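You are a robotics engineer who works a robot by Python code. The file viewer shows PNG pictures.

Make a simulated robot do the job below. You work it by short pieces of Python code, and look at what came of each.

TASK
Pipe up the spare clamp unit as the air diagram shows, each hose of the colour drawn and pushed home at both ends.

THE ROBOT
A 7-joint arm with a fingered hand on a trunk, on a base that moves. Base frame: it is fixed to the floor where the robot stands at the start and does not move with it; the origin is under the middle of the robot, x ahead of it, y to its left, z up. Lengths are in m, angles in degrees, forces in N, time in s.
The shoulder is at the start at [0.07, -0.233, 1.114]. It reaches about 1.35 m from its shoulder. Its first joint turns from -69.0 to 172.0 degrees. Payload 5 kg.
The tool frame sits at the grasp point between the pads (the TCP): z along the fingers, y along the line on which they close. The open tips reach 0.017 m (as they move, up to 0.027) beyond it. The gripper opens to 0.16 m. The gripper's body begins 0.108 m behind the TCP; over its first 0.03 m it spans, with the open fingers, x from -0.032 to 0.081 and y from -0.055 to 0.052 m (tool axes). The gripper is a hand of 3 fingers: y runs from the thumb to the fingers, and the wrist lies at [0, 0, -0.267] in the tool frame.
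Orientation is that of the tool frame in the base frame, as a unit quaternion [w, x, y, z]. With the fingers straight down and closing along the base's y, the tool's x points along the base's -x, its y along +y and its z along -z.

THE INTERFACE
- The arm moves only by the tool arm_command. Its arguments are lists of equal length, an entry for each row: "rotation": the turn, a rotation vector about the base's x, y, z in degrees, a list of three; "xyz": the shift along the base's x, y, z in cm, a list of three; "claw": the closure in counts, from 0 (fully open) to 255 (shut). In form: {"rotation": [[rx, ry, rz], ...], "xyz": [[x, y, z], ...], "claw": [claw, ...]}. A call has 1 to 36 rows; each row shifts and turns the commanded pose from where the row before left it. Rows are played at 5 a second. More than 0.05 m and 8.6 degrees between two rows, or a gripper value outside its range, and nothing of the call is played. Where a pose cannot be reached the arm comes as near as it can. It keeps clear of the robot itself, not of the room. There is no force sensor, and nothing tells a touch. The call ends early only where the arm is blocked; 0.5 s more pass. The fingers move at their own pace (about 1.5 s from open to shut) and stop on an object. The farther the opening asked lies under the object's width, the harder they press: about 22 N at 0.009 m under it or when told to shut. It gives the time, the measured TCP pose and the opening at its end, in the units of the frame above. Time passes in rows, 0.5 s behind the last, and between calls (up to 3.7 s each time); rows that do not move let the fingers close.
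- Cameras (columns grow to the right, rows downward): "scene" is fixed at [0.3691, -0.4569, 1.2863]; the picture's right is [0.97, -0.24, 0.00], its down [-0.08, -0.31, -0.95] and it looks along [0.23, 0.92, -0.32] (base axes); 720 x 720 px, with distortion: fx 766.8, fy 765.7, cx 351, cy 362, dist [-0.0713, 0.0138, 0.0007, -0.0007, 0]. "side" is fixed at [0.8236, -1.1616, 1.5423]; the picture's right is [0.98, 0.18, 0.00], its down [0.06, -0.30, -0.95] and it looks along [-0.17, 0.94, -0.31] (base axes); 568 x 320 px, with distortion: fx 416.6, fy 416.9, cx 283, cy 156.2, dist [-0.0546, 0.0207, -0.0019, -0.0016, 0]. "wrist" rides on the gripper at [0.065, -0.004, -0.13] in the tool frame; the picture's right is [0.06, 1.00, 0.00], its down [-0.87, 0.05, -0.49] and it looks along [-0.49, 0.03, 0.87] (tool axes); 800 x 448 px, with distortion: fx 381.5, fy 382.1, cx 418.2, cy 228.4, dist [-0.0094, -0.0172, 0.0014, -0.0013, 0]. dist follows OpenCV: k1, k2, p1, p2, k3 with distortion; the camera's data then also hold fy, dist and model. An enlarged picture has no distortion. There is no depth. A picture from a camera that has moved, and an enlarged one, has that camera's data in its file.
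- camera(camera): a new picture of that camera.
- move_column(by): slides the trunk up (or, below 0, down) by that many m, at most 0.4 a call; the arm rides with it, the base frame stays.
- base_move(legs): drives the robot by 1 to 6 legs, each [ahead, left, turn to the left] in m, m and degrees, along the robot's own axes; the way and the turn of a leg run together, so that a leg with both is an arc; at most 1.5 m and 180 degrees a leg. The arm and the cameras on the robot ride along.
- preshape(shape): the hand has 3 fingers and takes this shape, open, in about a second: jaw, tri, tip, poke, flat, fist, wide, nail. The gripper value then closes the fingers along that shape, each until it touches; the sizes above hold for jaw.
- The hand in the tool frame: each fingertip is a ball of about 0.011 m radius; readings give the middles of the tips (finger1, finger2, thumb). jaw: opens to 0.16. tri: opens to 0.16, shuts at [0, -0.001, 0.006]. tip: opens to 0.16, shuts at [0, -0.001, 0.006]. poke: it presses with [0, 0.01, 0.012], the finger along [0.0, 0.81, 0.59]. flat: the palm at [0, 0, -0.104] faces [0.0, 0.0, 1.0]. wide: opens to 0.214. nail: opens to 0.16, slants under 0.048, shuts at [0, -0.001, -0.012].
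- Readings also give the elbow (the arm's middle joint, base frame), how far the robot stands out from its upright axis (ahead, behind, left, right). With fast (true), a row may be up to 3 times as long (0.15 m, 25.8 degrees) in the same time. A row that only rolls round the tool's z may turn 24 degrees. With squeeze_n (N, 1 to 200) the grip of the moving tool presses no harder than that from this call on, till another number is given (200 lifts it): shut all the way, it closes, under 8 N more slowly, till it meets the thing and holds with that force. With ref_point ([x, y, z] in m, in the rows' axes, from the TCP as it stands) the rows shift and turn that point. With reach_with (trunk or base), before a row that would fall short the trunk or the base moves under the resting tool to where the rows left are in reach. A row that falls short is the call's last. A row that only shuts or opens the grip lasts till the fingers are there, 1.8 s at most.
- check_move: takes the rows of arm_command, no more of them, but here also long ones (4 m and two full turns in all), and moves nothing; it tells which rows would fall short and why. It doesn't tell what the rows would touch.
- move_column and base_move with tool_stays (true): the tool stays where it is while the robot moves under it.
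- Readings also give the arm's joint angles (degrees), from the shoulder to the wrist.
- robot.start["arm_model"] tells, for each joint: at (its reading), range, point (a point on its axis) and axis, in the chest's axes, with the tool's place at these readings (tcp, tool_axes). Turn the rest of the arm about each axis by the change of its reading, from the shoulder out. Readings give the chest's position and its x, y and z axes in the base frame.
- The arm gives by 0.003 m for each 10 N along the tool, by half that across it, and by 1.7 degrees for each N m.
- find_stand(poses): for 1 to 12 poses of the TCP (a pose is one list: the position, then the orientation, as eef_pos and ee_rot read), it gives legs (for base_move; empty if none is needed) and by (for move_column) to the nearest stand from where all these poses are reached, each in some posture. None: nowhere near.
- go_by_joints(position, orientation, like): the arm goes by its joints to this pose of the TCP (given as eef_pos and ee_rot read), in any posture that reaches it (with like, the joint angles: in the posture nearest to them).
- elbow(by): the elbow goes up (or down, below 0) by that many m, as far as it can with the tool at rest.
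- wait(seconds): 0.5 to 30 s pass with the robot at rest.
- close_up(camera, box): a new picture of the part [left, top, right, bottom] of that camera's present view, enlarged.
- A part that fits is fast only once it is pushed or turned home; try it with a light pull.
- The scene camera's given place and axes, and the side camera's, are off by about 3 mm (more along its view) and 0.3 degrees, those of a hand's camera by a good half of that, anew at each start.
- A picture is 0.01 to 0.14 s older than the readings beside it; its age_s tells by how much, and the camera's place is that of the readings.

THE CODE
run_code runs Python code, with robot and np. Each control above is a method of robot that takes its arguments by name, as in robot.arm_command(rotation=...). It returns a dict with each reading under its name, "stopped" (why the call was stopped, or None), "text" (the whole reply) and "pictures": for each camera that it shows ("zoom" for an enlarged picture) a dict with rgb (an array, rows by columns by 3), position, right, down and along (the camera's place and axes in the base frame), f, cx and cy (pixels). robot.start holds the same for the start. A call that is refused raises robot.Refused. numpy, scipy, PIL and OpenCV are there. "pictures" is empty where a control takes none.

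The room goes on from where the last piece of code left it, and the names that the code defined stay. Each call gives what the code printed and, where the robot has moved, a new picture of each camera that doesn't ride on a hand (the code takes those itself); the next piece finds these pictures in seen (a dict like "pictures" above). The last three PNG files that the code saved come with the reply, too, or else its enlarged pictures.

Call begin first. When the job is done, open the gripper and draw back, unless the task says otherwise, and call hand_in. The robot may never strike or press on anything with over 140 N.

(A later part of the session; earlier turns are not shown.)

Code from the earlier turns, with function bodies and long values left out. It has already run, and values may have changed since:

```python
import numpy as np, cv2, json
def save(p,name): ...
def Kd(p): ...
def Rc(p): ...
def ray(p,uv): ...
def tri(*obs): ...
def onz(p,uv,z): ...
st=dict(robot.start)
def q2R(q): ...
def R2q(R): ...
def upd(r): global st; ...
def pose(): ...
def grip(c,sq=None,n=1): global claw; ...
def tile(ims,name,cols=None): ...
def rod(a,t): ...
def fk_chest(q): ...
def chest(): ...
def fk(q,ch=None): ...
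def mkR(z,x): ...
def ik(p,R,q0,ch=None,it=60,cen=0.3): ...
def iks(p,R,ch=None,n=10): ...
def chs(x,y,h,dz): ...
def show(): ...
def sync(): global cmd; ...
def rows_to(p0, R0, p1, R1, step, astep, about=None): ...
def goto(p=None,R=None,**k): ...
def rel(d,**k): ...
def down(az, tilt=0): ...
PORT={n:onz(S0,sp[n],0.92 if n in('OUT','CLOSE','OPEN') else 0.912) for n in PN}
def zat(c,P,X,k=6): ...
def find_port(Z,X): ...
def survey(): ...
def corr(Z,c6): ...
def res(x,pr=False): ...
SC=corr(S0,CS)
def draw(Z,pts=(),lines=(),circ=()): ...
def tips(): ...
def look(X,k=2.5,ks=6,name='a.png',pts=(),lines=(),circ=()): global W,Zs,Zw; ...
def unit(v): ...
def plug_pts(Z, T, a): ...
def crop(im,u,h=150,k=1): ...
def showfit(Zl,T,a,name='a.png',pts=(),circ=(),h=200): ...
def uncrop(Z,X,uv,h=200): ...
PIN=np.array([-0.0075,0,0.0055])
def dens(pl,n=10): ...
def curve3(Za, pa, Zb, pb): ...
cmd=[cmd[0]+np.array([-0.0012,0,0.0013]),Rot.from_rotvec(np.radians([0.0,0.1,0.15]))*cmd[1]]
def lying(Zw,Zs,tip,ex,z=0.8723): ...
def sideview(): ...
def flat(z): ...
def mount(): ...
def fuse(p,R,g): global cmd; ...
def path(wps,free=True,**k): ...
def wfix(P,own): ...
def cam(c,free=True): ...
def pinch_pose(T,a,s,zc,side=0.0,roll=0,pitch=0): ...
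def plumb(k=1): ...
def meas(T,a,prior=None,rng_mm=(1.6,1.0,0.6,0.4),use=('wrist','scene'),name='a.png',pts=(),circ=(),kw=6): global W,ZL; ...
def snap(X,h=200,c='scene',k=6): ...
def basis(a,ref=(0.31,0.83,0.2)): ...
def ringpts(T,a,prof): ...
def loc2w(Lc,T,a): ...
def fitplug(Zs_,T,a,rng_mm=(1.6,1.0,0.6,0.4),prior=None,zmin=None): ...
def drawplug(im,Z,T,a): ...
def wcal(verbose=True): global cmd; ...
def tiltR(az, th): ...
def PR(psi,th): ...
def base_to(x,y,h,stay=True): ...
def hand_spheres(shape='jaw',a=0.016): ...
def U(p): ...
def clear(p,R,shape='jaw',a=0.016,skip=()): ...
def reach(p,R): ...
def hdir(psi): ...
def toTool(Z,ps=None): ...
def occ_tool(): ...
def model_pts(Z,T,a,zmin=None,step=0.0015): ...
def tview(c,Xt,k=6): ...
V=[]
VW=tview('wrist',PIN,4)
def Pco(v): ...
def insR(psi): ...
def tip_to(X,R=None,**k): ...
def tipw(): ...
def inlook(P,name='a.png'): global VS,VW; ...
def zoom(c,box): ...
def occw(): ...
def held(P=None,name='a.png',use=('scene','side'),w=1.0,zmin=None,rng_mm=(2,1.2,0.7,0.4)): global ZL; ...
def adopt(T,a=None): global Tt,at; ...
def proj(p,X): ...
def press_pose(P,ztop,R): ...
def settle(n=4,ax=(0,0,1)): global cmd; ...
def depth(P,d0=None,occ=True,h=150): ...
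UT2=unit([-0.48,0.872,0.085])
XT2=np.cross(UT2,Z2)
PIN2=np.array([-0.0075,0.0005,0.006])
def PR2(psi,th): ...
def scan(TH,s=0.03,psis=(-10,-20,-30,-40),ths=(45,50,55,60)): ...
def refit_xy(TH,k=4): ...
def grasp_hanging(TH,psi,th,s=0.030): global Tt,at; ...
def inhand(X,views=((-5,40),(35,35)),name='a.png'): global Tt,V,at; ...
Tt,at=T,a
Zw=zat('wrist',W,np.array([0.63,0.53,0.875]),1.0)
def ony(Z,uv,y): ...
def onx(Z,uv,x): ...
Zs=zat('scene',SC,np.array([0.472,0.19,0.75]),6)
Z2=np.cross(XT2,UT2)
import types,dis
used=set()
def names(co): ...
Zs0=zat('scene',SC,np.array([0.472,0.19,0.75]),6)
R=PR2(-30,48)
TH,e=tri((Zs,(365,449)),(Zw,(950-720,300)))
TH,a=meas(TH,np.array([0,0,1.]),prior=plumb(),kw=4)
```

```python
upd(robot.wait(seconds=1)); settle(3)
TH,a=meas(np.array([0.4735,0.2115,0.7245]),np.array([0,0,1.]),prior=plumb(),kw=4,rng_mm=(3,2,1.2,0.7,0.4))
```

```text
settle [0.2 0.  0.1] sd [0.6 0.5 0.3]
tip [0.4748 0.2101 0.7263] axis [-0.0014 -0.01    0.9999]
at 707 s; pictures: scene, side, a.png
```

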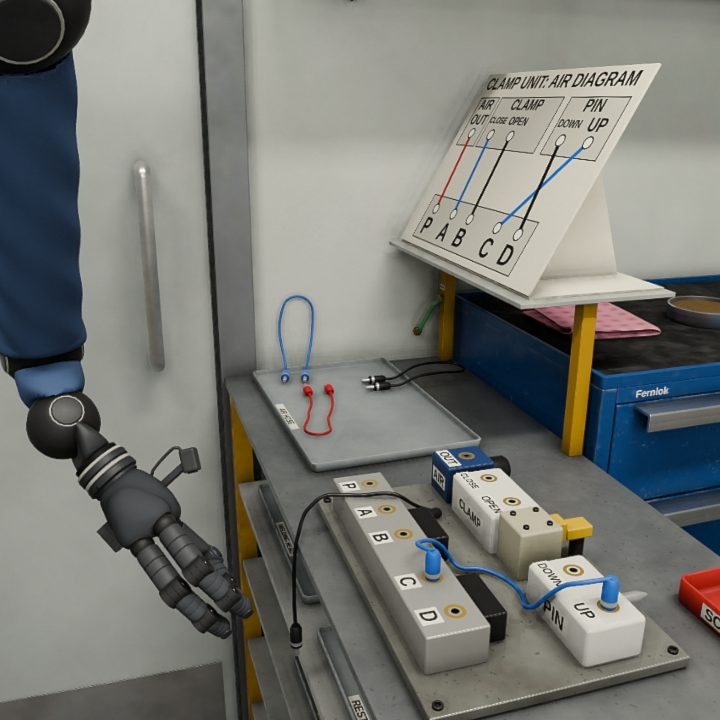

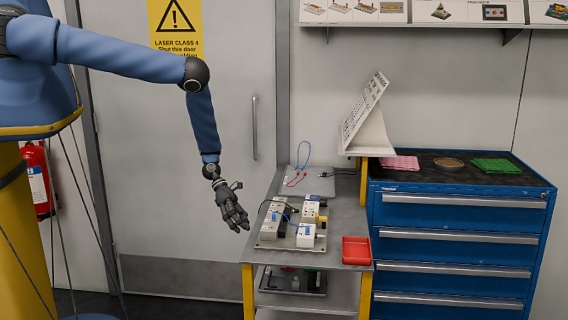

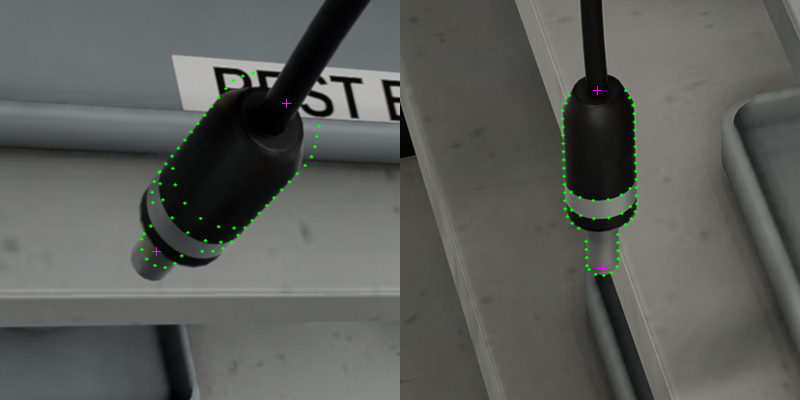

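```python
def hang2(TH,views=((5,55),(-40,48)),back=0.06,name='a.png'):
    Zl=[]
    for psi,th in views:
        R=PR2(psi,th); goto(TH+[0,0,0.03]-R.apply(PIN2)-back*hdir(psi),R,step=0.012,astep=4); settle(3)
        W=cam('wrist'); Z=zat('wrist',W,TH+[0,0,0.02],4); Z['occ']=occw(); Zl.append(Z)
    T,a=fitplug(Zl,TH,np.array([0,0,1.]),rng_mm=(3,2,1.2,0.7,0.4),prior=plumb(2))
    showfit(Zl,T,a,name); print('hang',T,a,'moved',np.round((T-TH)*1000,1)); return T
TH2=hang2(np.array([0.4735,0.2105,0.7245]))
```

```text
at [0.4138 0.2076 0.7622] err mm [ 1.4 -2.1 -0.7] deg [ 0.2 -0.  -0. ] q [  76    1 -147   89  -68  -63  -79] w 0.0341
settle [ 0.6 -0.5 -0.2] sd [0.7 0.6 0.6]
at [0.4308 0.2535 0.7627] err mm [ 0.3  1.  -0.3] deg [-0.2 -0.3  0.1] q [  71  -10 -137   57  -84  -23  -63] w 0.0341
settle [ 0.3  1.2 -0.9] sd [0.4 0.4 0.7]
hang [0.4755 0.2095 0.7227] [-0.007  -0.0022  1.    ] moved [ 2.  -1.  -1.8]
at 716 s; pictures: scene, side, a.png
```

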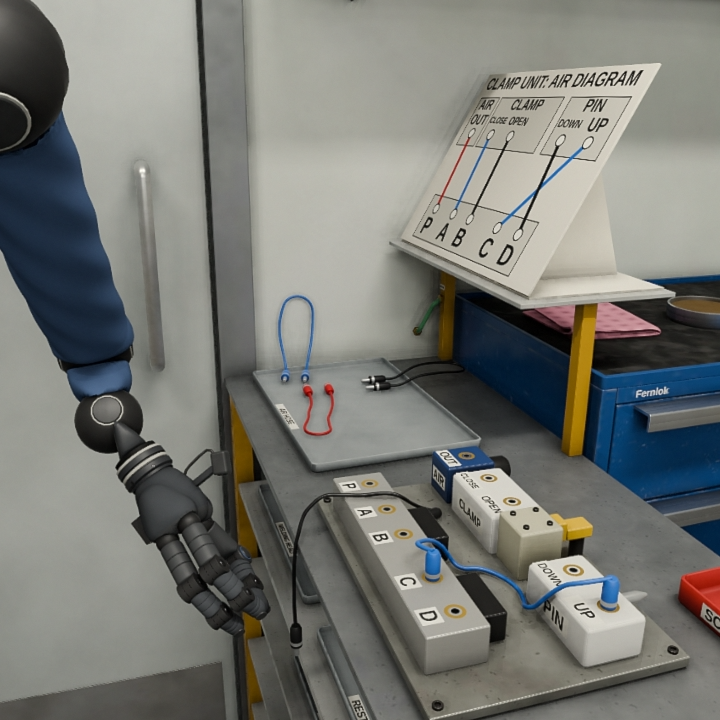

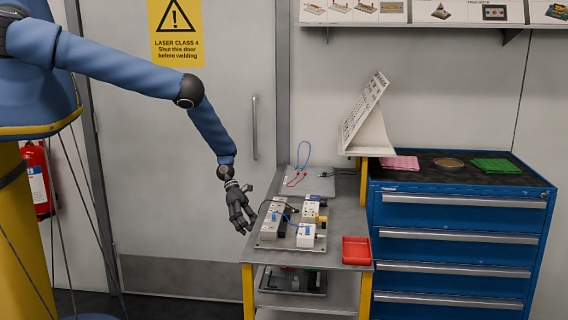

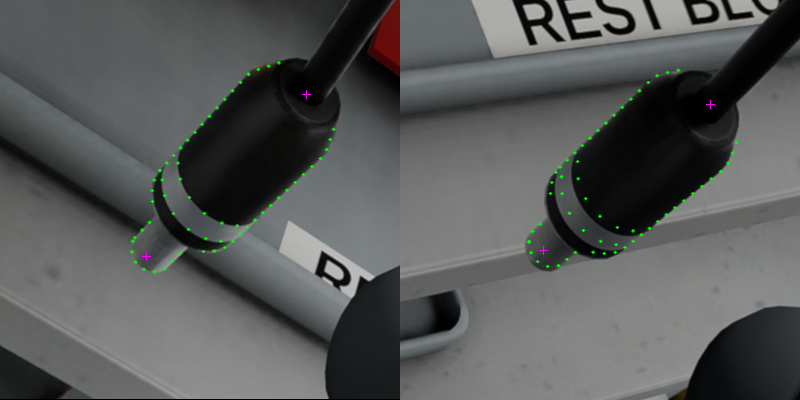

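```python
TH=np.array([0.4752,0.2097,0.7235])
grasp_hanging(TH,-28,48,s=0.030)
```

```text
at [0.4368 0.2336 0.7622] err mm [-0.8 -1.2  0.2] deg [-0.2  0.1  0.1] q [  75   -6 -140   69  -79  -30  -66] w 0.0341
settle [-0.3 -1.   0. ] sd [0.4 0.2 0.5]
refit [-0.6 -0.2 -0.1]
at [0.4757 0.2139 0.7626] err mm [-0.1  2.2  0.7] deg [-0.  -0.  -0.1] q [  75   -3 -140   68  -76  -31  -70] w 0.0341
settle [-0.4  0.1  0.3] sd [0.7 0.3 0.4]
refit [-0.8  0.  -0.1]
at [0.4764 0.2134 0.7625] err mm [ 0.4 -0.1  0.6] deg [-0.  0.  0.] q [  75   -3 -140   68  -76  -31  -70] w 0.0341
[[0.0141, 0.0072, 0.0049], [-0.0146, 0.0146, 0.0068], [-0.0005, -0.0123, 0.0044]]
[[0.0145, 0.0035, 0.0029], [-0.0146, 0.0146, 0.0068], [0.0005, -0.0106, 0.0041]]
at [0.435  0.2277 0.7745] err mm [0.5 0.1 0.6] deg [0.1 0.  0. ] q [  76   -4 -138   72  -81  -31  -65] w 0.0028
[[0.0145, 0.0035, 0.0029], [-0.0146, 0.0146, 0.0068], [0.0005, -0.0106, 0.0041]]
at 729 s; pictures: scene, side, a.png
```

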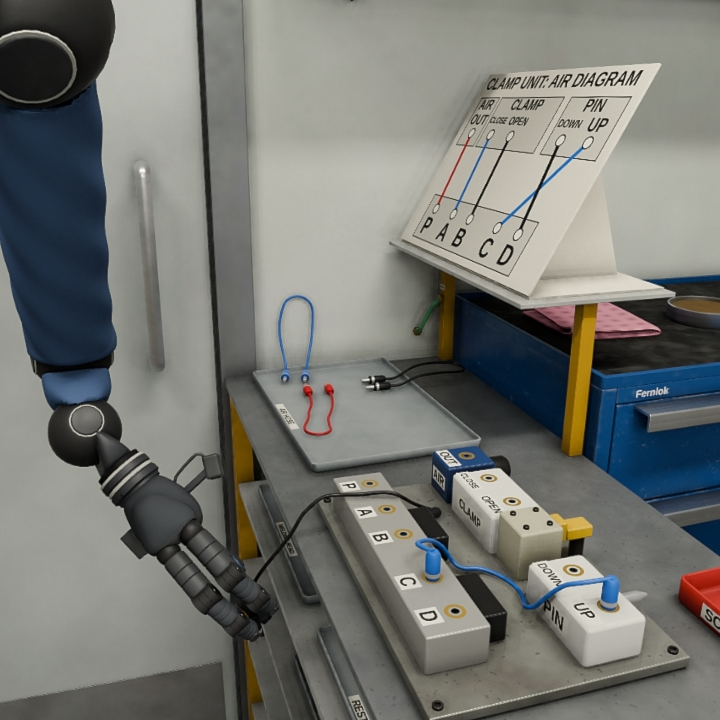

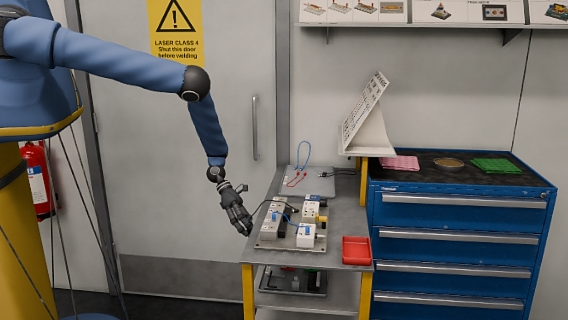

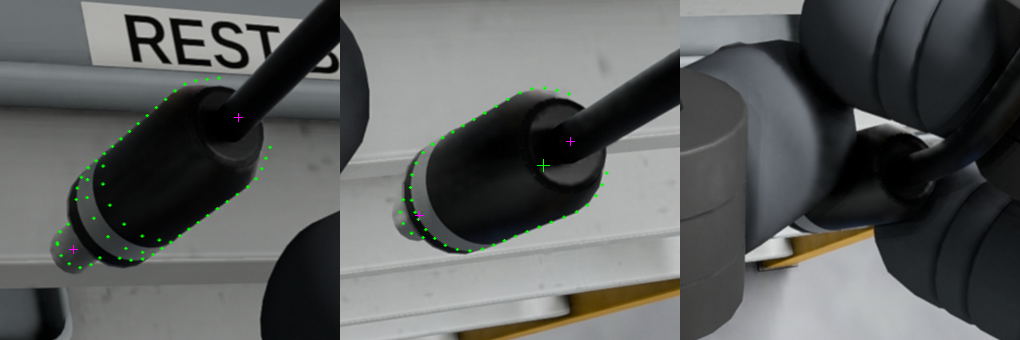

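```python
tip_to([0.42,0.21,0.93],step=0.012)
def inhand2(X,views=((-5,40),(35,35))):
    global V,VW
    V=[]
    for psi,th in views:
        tip_to(X,PR2(psi,th),step=0.012,astep=3,verbose=False); settle(2); V.append(tview('scene',Tt+at*0.012))
    VW=tview('wrist',PIN,4)
    tile([crop(drawplug(Z['rgb'].copy(),Z,Tt,at),proj(Z,Tt+at*0.015),190) for Z in V],'b.png')
    T,a=fitplug(V,Tt,at,rng_mm=(2.5,1.5,1,0.7,0.4),prior=lambda T,a:np.tile((a-at)*0.3,2))
    print('shift',np.round((T-Tt)*1000,1),'turn',np.degrees(np.arccos(a@at)).round(1),'s',round((PIN2-T)@a,4),'tilt',np.degrees(np.arccos(-a[2])).round(1))
    showfit(V+[VW],T,a,'a.png',h=190); return T,a
T,a=inhand2([0.50,0.15,1.0])
```

```text
at [0.4235 0.2152 0.9678] err mm [ 0.9 -0.2 -0. ] deg [0.1 0.  0. ] q [  94   -6 -144   93  -80  -19  -53] w 0.0028
settle [-0.3 -0.5 -0.4] sd [0.8 0.6 0.8]
settle [-0.1  0.5  0.1] sd [0.6 0.7 0.4]
shift [ 4.7 -0.4  0.5] turn 9.2 s 0.0271 tilt 43.8
at 743 s; pictures: scene, side, b.png, a.png
```

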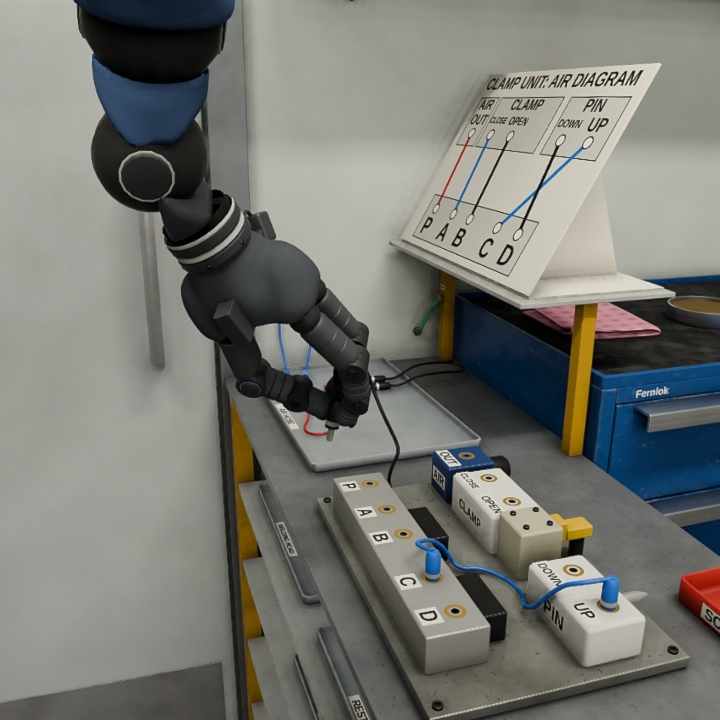

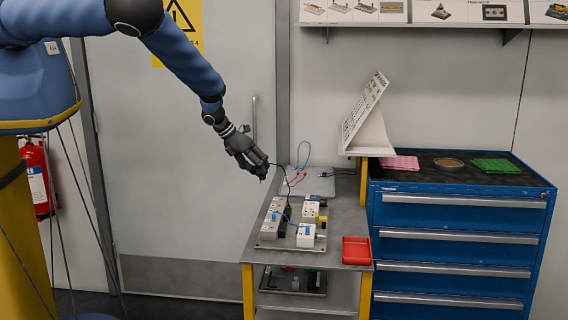

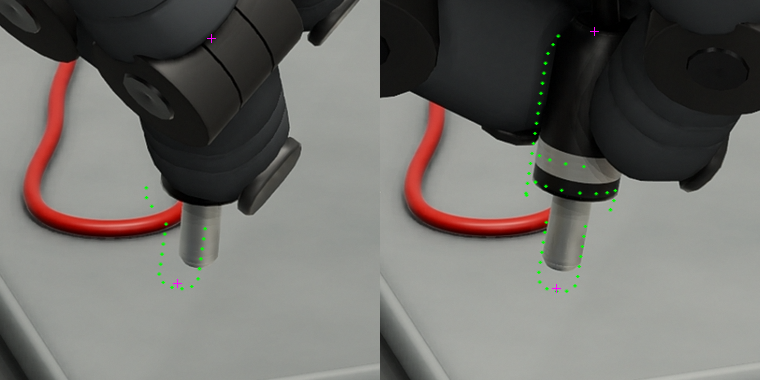

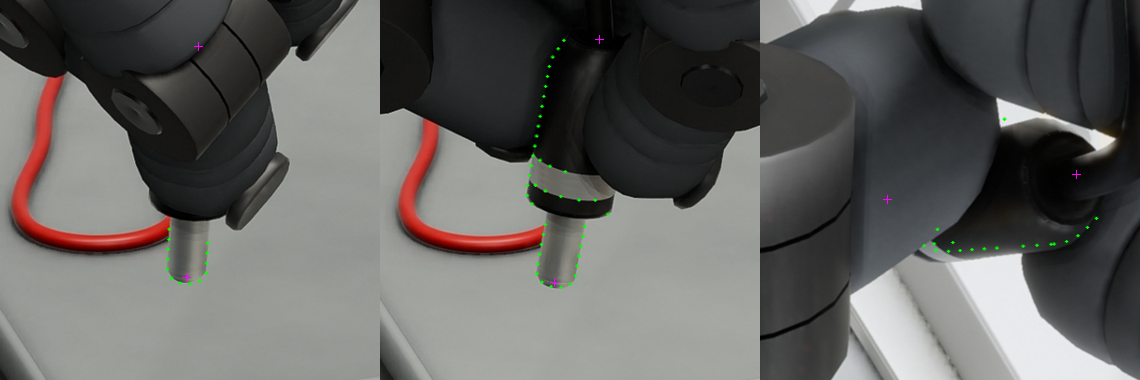

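```python
Tt,at=T,a; print(Tt,at)
P=PORT['DOWN']
for psi in (-40,-30,-20,-10,0,10,20):
    R=insR(psi); p=P-[0,0,0.008]-R.apply(Tt)
    print(psi, {k:float(v) for k,v in clear(p,R,a=0.002).items()},{k:float(v) for k,v in clear(p,R,a=0.02).items()}, reach(p,R))
R=insR(-5)
for X in ([0.55,0.2,1.2],[0.41,0.2,1.2],[0.41,0.03,1.2],[0.41,0.03,1.03]): print(X,reach(np.array(X)-R.apply(Tt),R))
```

```text
[-0.0215 -0.0106  0.0265] [ 0.494   0.4854 -0.7213]
-40 {'head': 0.9, 'pin': 4.9, 'clamp': 20.3} {'head': -10.0, 'pin': 2.2, 'arm': 10.4} True
-30 {'head': 1.3, 'pin': 4.9, 'clamp': 22.3} {'head': -9.9, 'pin': 2.3, 'UP': 12.0} True
-20 {'head': 2.3, 'pin': 4.9, 'UP': 19.3} {'head': -9.1, 'pin': 2.3, 'UP': 9.3} True
-10 {'head': 4.4, 'pin': 4.9, 'UP': 16.6} {'head': -6.8, 'pin': 2.3, 'UP': 7.7} True
0 {'pin': 4.9, 'head': 8.0, 'UP': 14.4} {'head': -3.0, 'pin': 2.2, 'UP': 7.7} True
10 {'pin': 4.9, 'UP': 13.0, 'head': 13.4} {'pin': 2.2, 'head': 3.0, 'UP': 9.2} True
20 {'pin': 4.9, 'UP': 12.5, 'head': 18.2} {'pin': 2.2, 'head': 10.2, 'UP': 11.9} False
[0.55, 0.2, 1.2] True
[0.41, 0.2, 1.2] True
[0.41, 0.03, 1.2] True
[0.41, 0.03, 1.03] True
at 743 s; pictures: scene, side
```

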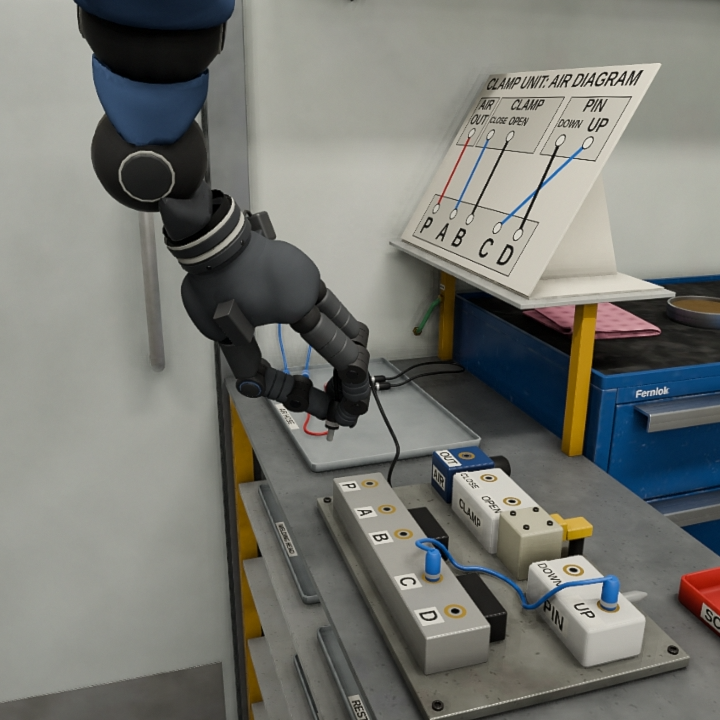

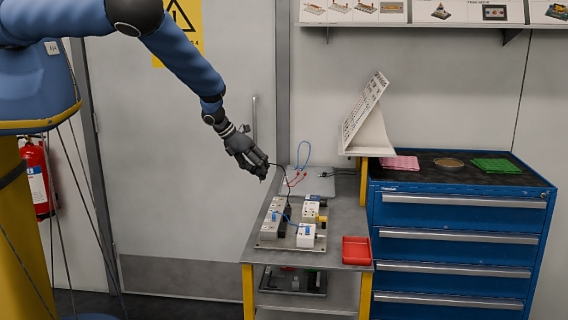

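```python
R=insR(5)
tip_to([0.55,0.2,1.08],R,step=0.012,astep=3)
tip_to([0.56,0.2,1.21],R,step=0.01); upd(robot.wait(seconds=1)); print(st['elbow'],st['fingertips'])
look(np.array([0.58,0.2,1.05]),1.0,1.8)
```

```text
at [0.5481 0.2072 1.116 ] err mm [ 0.6 -0.1  1.1] deg [-0.2 -0.1  0. ] q [ 100   28 -122  108  -63  -44 -132] w 0.0029
at [0.5575 0.2067 1.2453] err mm [ 0.  -0.6  0.4] deg [-0.2 -0.1  0. ] q [ 109   30 -117  110  -71  -35 -131] w 0.0029
[0.341, -0.2013, 1.685] [[0.0145, 0.0035, 0.0029], [-0.0146, 0.0146, 0.0068], [0.0005, -0.0106, 0.0041]]
at 750 s; pictures: scene, side, a.png
```

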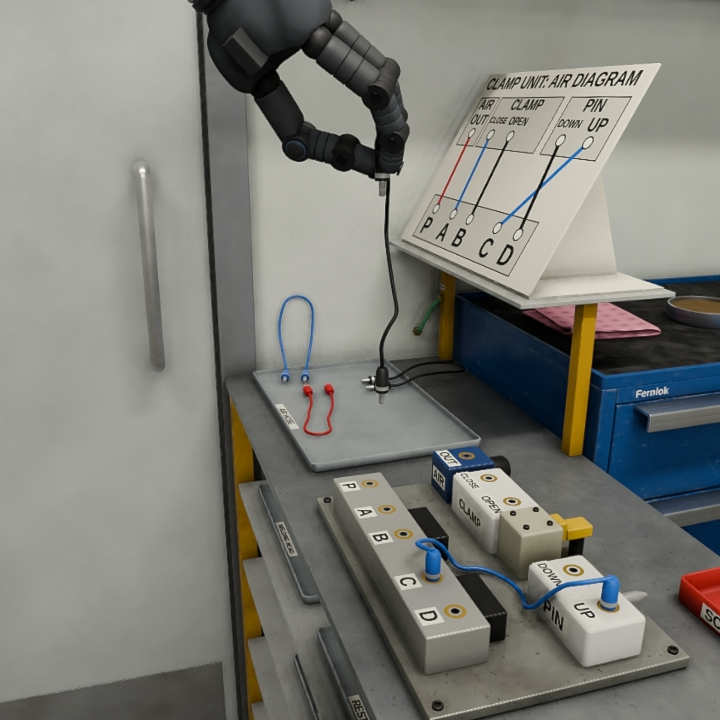

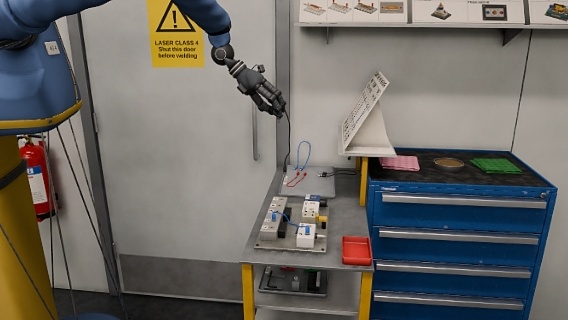

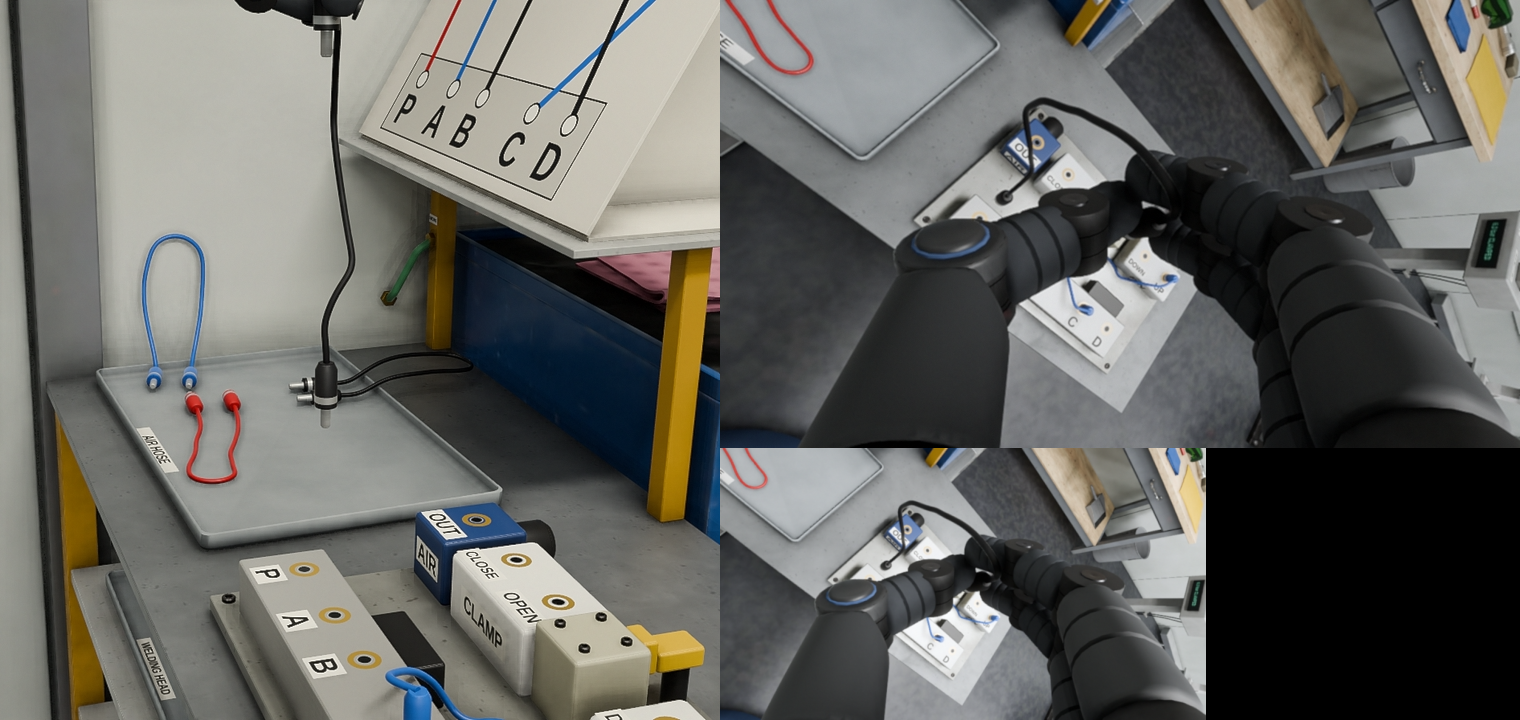

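```python
Xf,e=tri((Zs,(325,425)),(Zw,(1003-720,198))); print(Xf,e,Xf-tipw())
tip_to([0.42,0.12,1.20],step=0.015)
tip_to([0.42,0.0,1.16],step=0.015)
tip_to([0.43,0.0,1.02],step=0.012); upd(robot.wait(seconds=1)); print(st['elbow'])
look(np.array([0.48,0.03,0.92]),1.0,1.8)
```

```text
[0.5752 0.2389 0.9983] [0.0014 0.0014] [ 0.0153  0.0396 -0.2119]
at [0.4183 0.1279 1.2357] err mm [0.9 0.5 0.9] deg [-0.  -0.2  0.1] q [ 117   30 -127  132  -76  -38 -108] w 0.0029
at [0.4176 0.0065 1.1941] err mm [ 0.2 -0.9 -0.7] deg [-0.2 -0.1  0. ] q [ 117   46 -132  137  -71  -46 -122] w 0.0029
at [0.4295 0.0057 1.055 ] err mm [ 2.2 -1.7  0.2] deg [ 0.3  0.1 -0.2] q [  96   51 -124  130  -63  -60 -136] w 0.0029
[0.3022, -0.3876, 1.532]
at 759 s; pictures: scene, side, a.png
```

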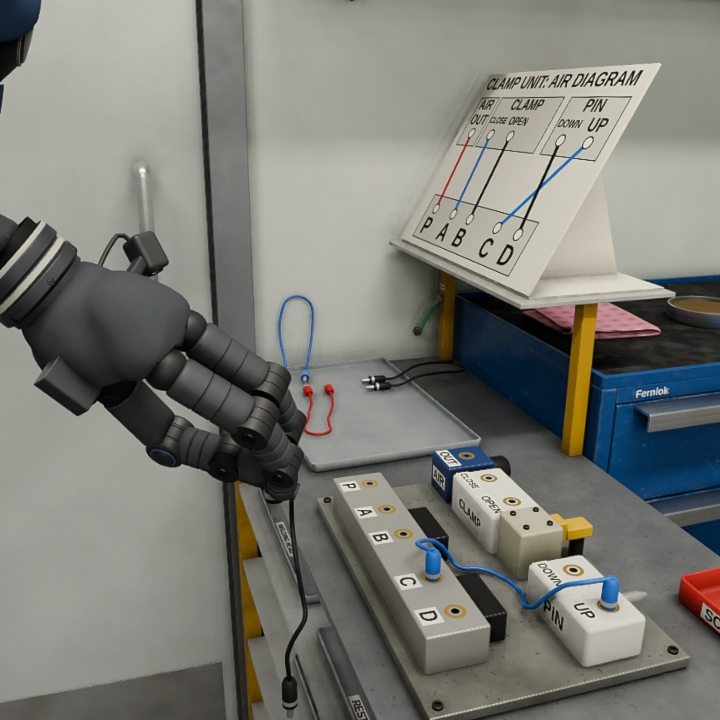

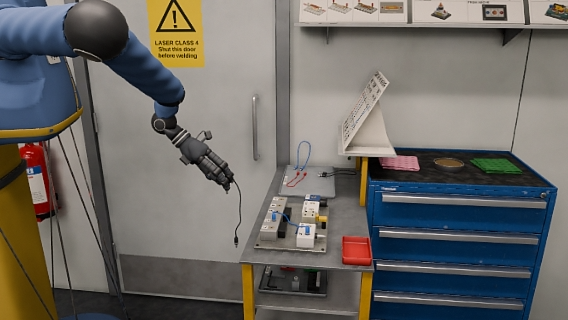

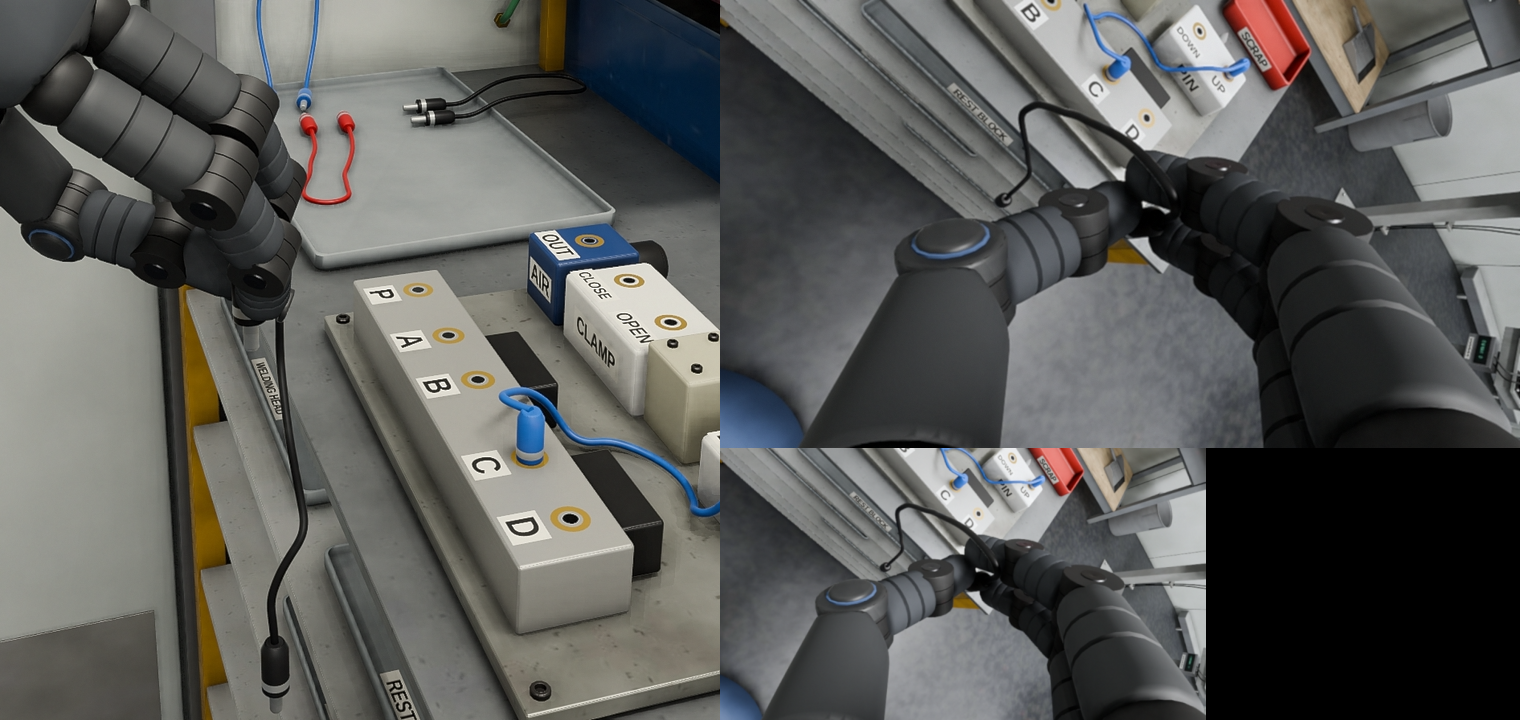

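```python
R=insR(9)
wps=[[0.49,0.0,0.97],[0.57,0.0,0.958],[0.63,0.01,0.95]]
for X in wps: print(X,{k:float(v) for k,v in clear(np.array(X)-R.apply(Tt),R,a=0.002).items()})
for X in wps: tip_to(X,R,step=0.008,verbose=False)
upd(robot.wait(seconds=0.5))
look(np.array([0.56,0.03,0.90]),1.0,1.8)
```

```text
[0.49, 0.0, 0.97] {'manifold': 87.1, 'C': 90.1, 'plate': 118.8}
[0.57, 0.0, 0.958] {'C': 53.1, 'manifold': 60.6, 'plate': 100.1}
[0.63, 0.01, 0.95] {'C': 40.1, 'UP': 56.2, 'pin': 56.7}
at 767 s; pictures: scene, side, a.png
```

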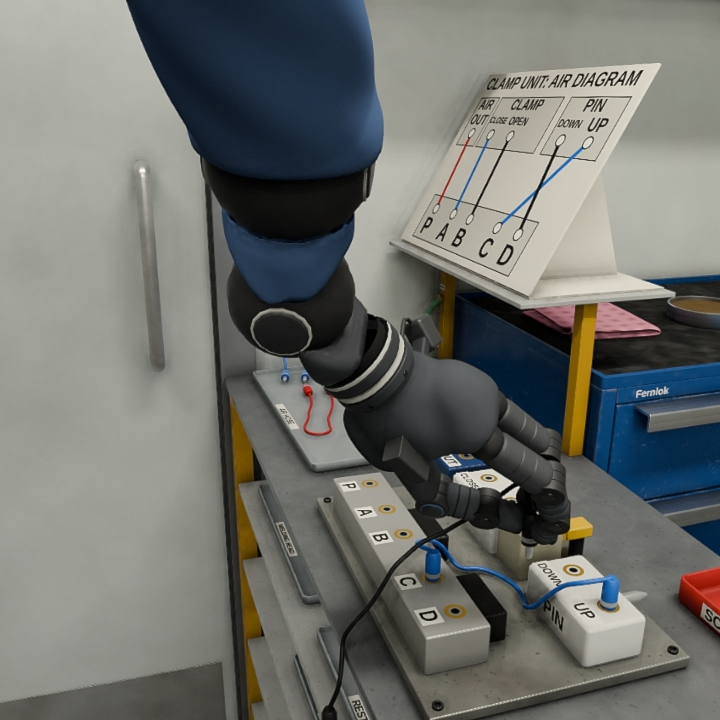

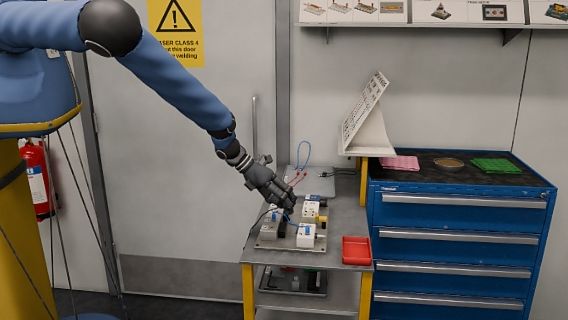

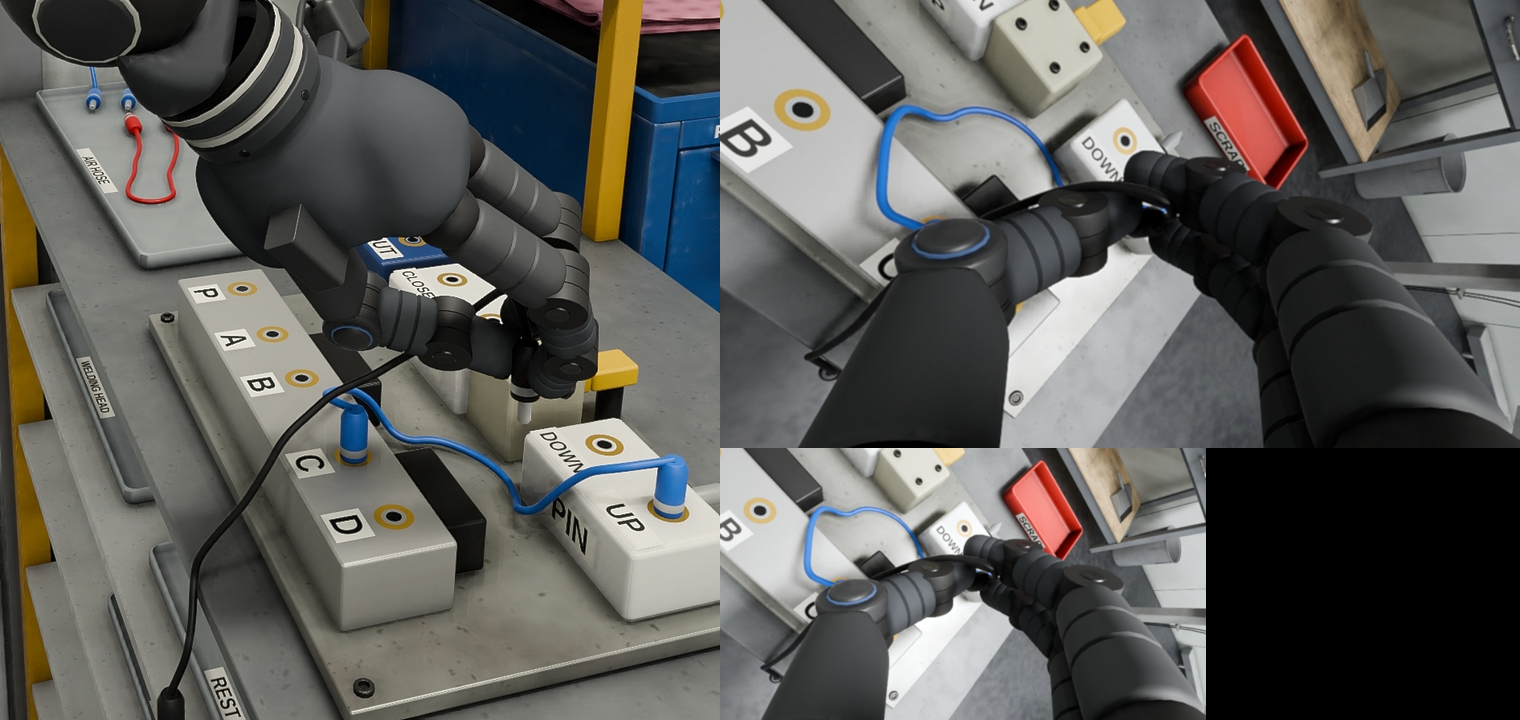

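```python
tip_to(P+[-0.01,-0.003,0.025],R,step=0.008,verbose=False)
tip_to(P+[0,0,0.005],R,step=0.005); settle(2)
T,a=held(P,name='b.png',use=('scene','side'))
Zs,Zw,Zd=inlook(P,'a.png')
```

```text
at [0.6825 0.0426 0.9523] err mm [-1.  -0.4  0.1] deg [-0.2  0.2 -0.2] q [  92   42 -132   92  -24  -38 -172] w 0.0029
settle [-1.2  0.1  0.6] sd [0.2 0.5 0.5]
tip-pred [-0.2 -1.4  0.3] tip-port [-1.8 -1.6  6. ] lean deg [1.3 5.1]
at 770 s; pictures: scene, side, b.png, a.png
```

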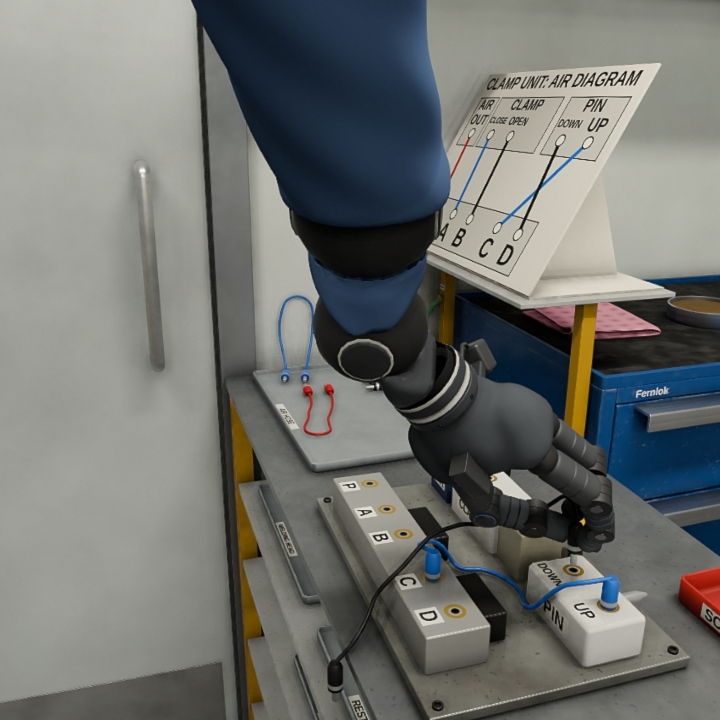

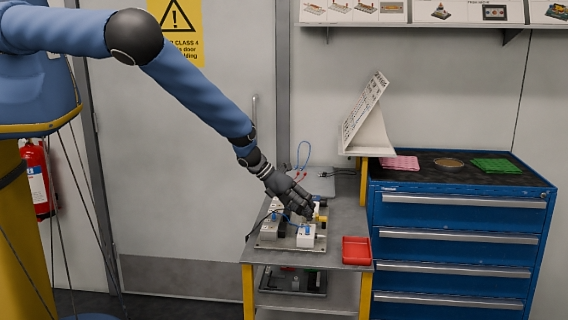

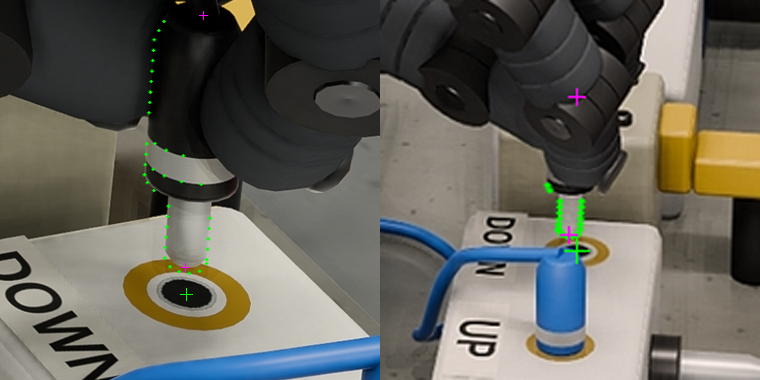

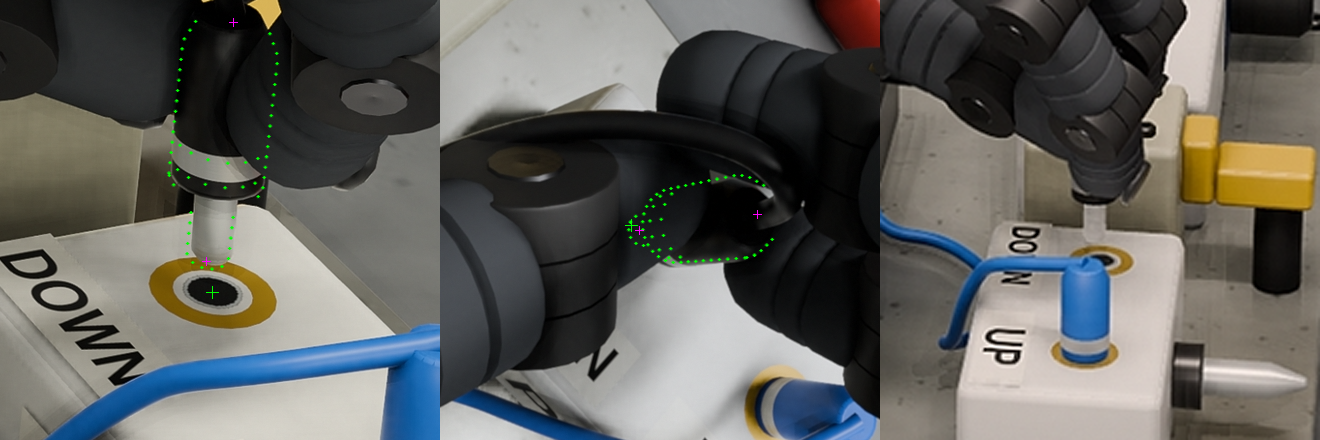

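```python
T,a=held(P,name=None,use=('scene','side','wrist'),w=2)
a0=cmd[1].apply(at)
adopt(T,unit(a+a0))
R=insR(7)
tip_to(P+[0,0,0.002],R,step=0.003,astep=1,free=False); settle(3)
T,a=held(P,name='b.png',use=('scene','side','wrist'),w=2)
Zs,Zw,Zd=inlook(P,'a.png')
```

```text
tip-pred [ 0.  -1.1  1.2] tip-port [-1.7 -1.3  6.8] lean deg [-0.7  1.7]
at [0.685  0.0441 0.9469] err mm [ 0.8  0.3 -1.2] deg [ 0.2 -0.3  0.1] q [  91   41 -131   91  -25  -38 -170] w 0.0029
settle [ 0.4  0.4 -0.3] sd [0.9 0.8 0.3]
tip-pred [ 0.1 -0.1  0.2] tip-port [0.7 0.5 2.5] lean deg [-0.8  0.5]
at 773 s; pictures: scene, side, b.png, a.png
```

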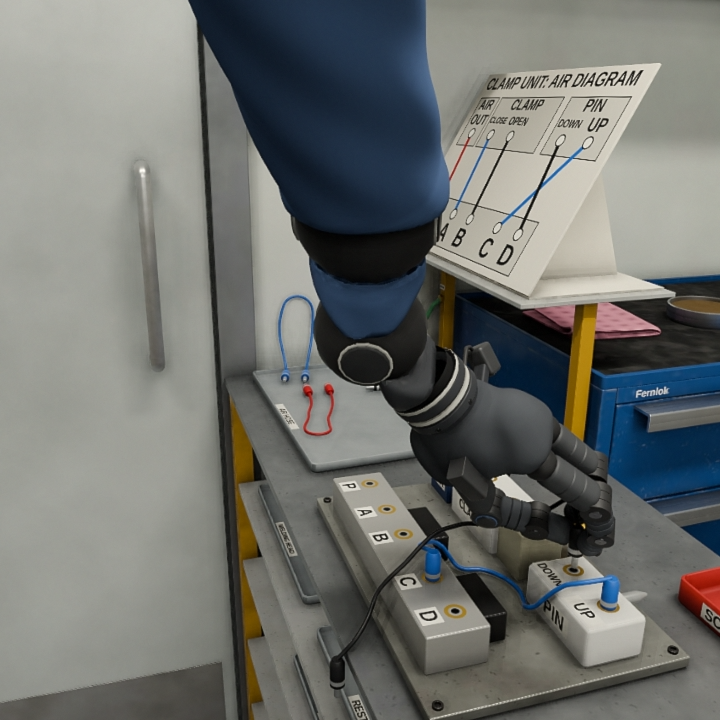

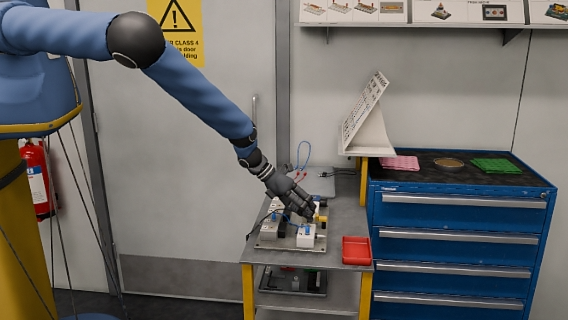

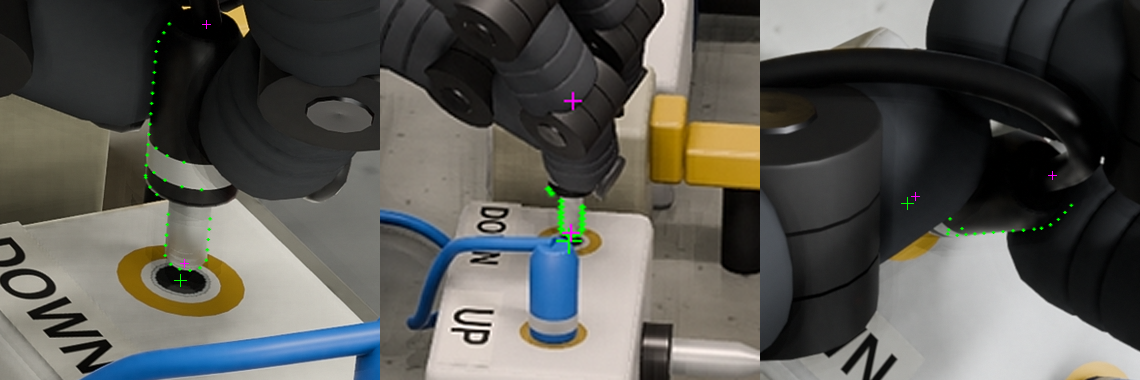

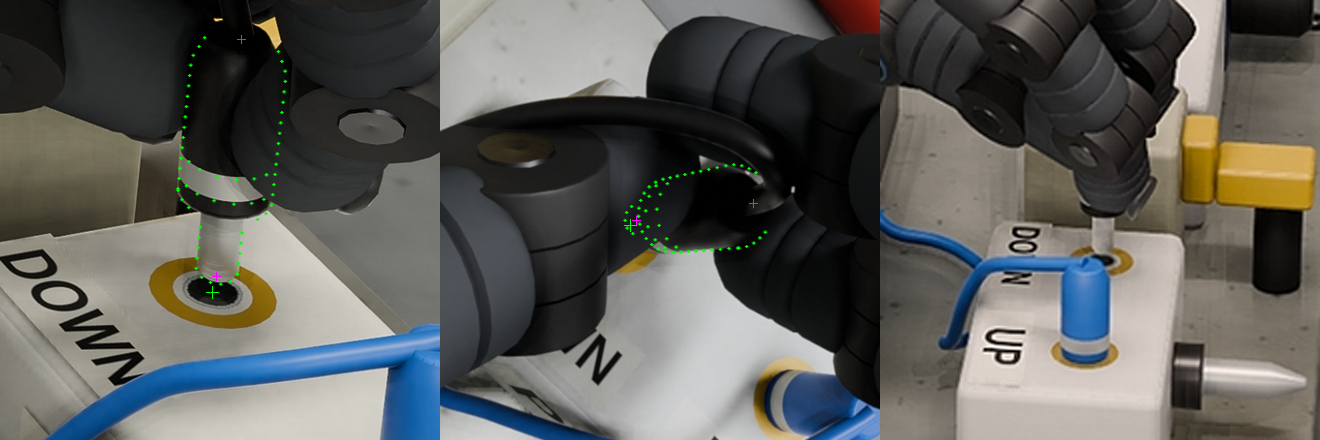

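```python
adopt(T)
tip_to(P+[0,0,0.0005],step=0.002,free=False)
tip_to(P+[0,0,-0.004],step=0.0015,free=False)
d,im1=depth(P); ims=[im1]
if d>0.002:
    tip_to(P+[0,0,-0.0095],step=0.0015,free=False)
    d,im2=depth(P); ims.append(im2)
print(st['fingertips'])
tile(ims,'a.png')
```

```text
at [0.6857 0.0429 0.9477] err mm [ 1.8 -0.8  1.3] deg [-0.1 -0.  -0. ] q [  90   41 -131   91  -25  -39 -170] w 0.0029
at [0.6853 0.0444 0.9422] err mm [1.4 0.7 0.3] deg [0. 0. 0.] q [  90   41 -131   91  -25  -39 -170] w 0.003
depth 3.3 (score 12.2)
at [0.685  0.0437 0.9379] err mm [ 1.1 -0.   1.5] deg [ 0.  -0.2 -0.1] q [  90   41 -131   91  -24  -39 -170] w 0.0034
depth 7.3 (score 12.7)
[[0.0151, 0.0031, 0.0022], [-0.0146, 0.0146, 0.0068], [-0.0007, -0.0103, 0.0033]]
at 776 s; pictures: scene, side, a.png
```

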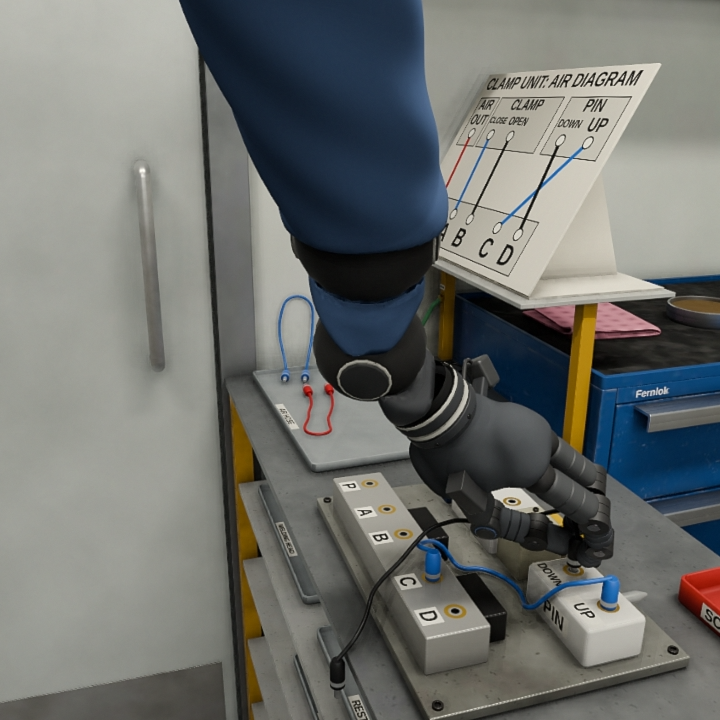

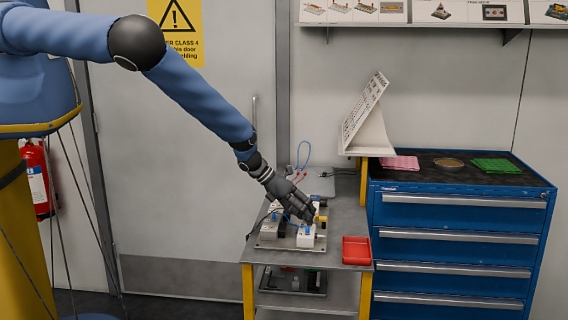

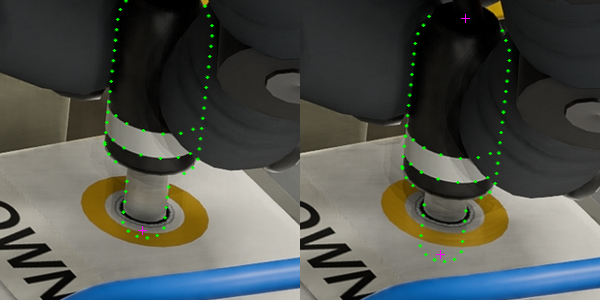

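```python
tip_to(P+[0,0,-0.011],step=0.0015,free=False)
d,im0=depth(P)
tip_to(P+[0,0,-0.0085],step=0.002,free=False)
grip(238); grip(222); rel([0,0,0.002],step=0.002,free=False); grip(212)
d,im1=depth(P)
print([np.round((t-P)*1000,1) for t in tips()])
rel([-0.02,0,0.007],step=0.004,free=False)
rel([-0.012,-0.008,0.010],step=0.005,free=False)
d,im2=depth(P)
look(np.array([0.62,0.03,0.92]),1.2,2.5)
```

```text
at [0.6845 0.0435 0.938 ] err mm [ 0.6 -0.2  3.1] deg [ 0.  -0.2 -0.1] q [  90   41 -131   90  -24  -39 -170] w 0.0032
depth 7.7 (score 12.5)
at [0.6842 0.0433 0.9383] err mm [ 0.3 -0.4  0.9] deg [-0.1 -0.  -0. ] q [  90   41 -131   91  -24  -39 -170] w 0.0032
at [0.6839 0.0428 0.9386] err mm [ 0.  -0.9 -0.8] deg [0. 0. 0.] q [  90   41 -131   91  -25  -39 -170] w 0.0199
depth 7.7 (score 12.5)
[array([22.1,  3.6, 41.6]), array([  8.8, -18.5,  26.4]), array([-14.8,  25.6,  10.6])]
at [0.6658 0.0438 0.946 ] err mm [ 1.9  0.1 -0.4] deg [0. 0. 0.] q [  91   42 -131   94  -26  -41 -169] w 0.0271
at [0.6533 0.0346 0.9568] err mm [ 1.4 -1.1  0.4] deg [0. 0. 0.] q [  92   44 -131   97  -26  -42 -169] w 0.0275
depth 8.3 (score 11.7)
at 783 s; pictures: scene, side, a.png
```

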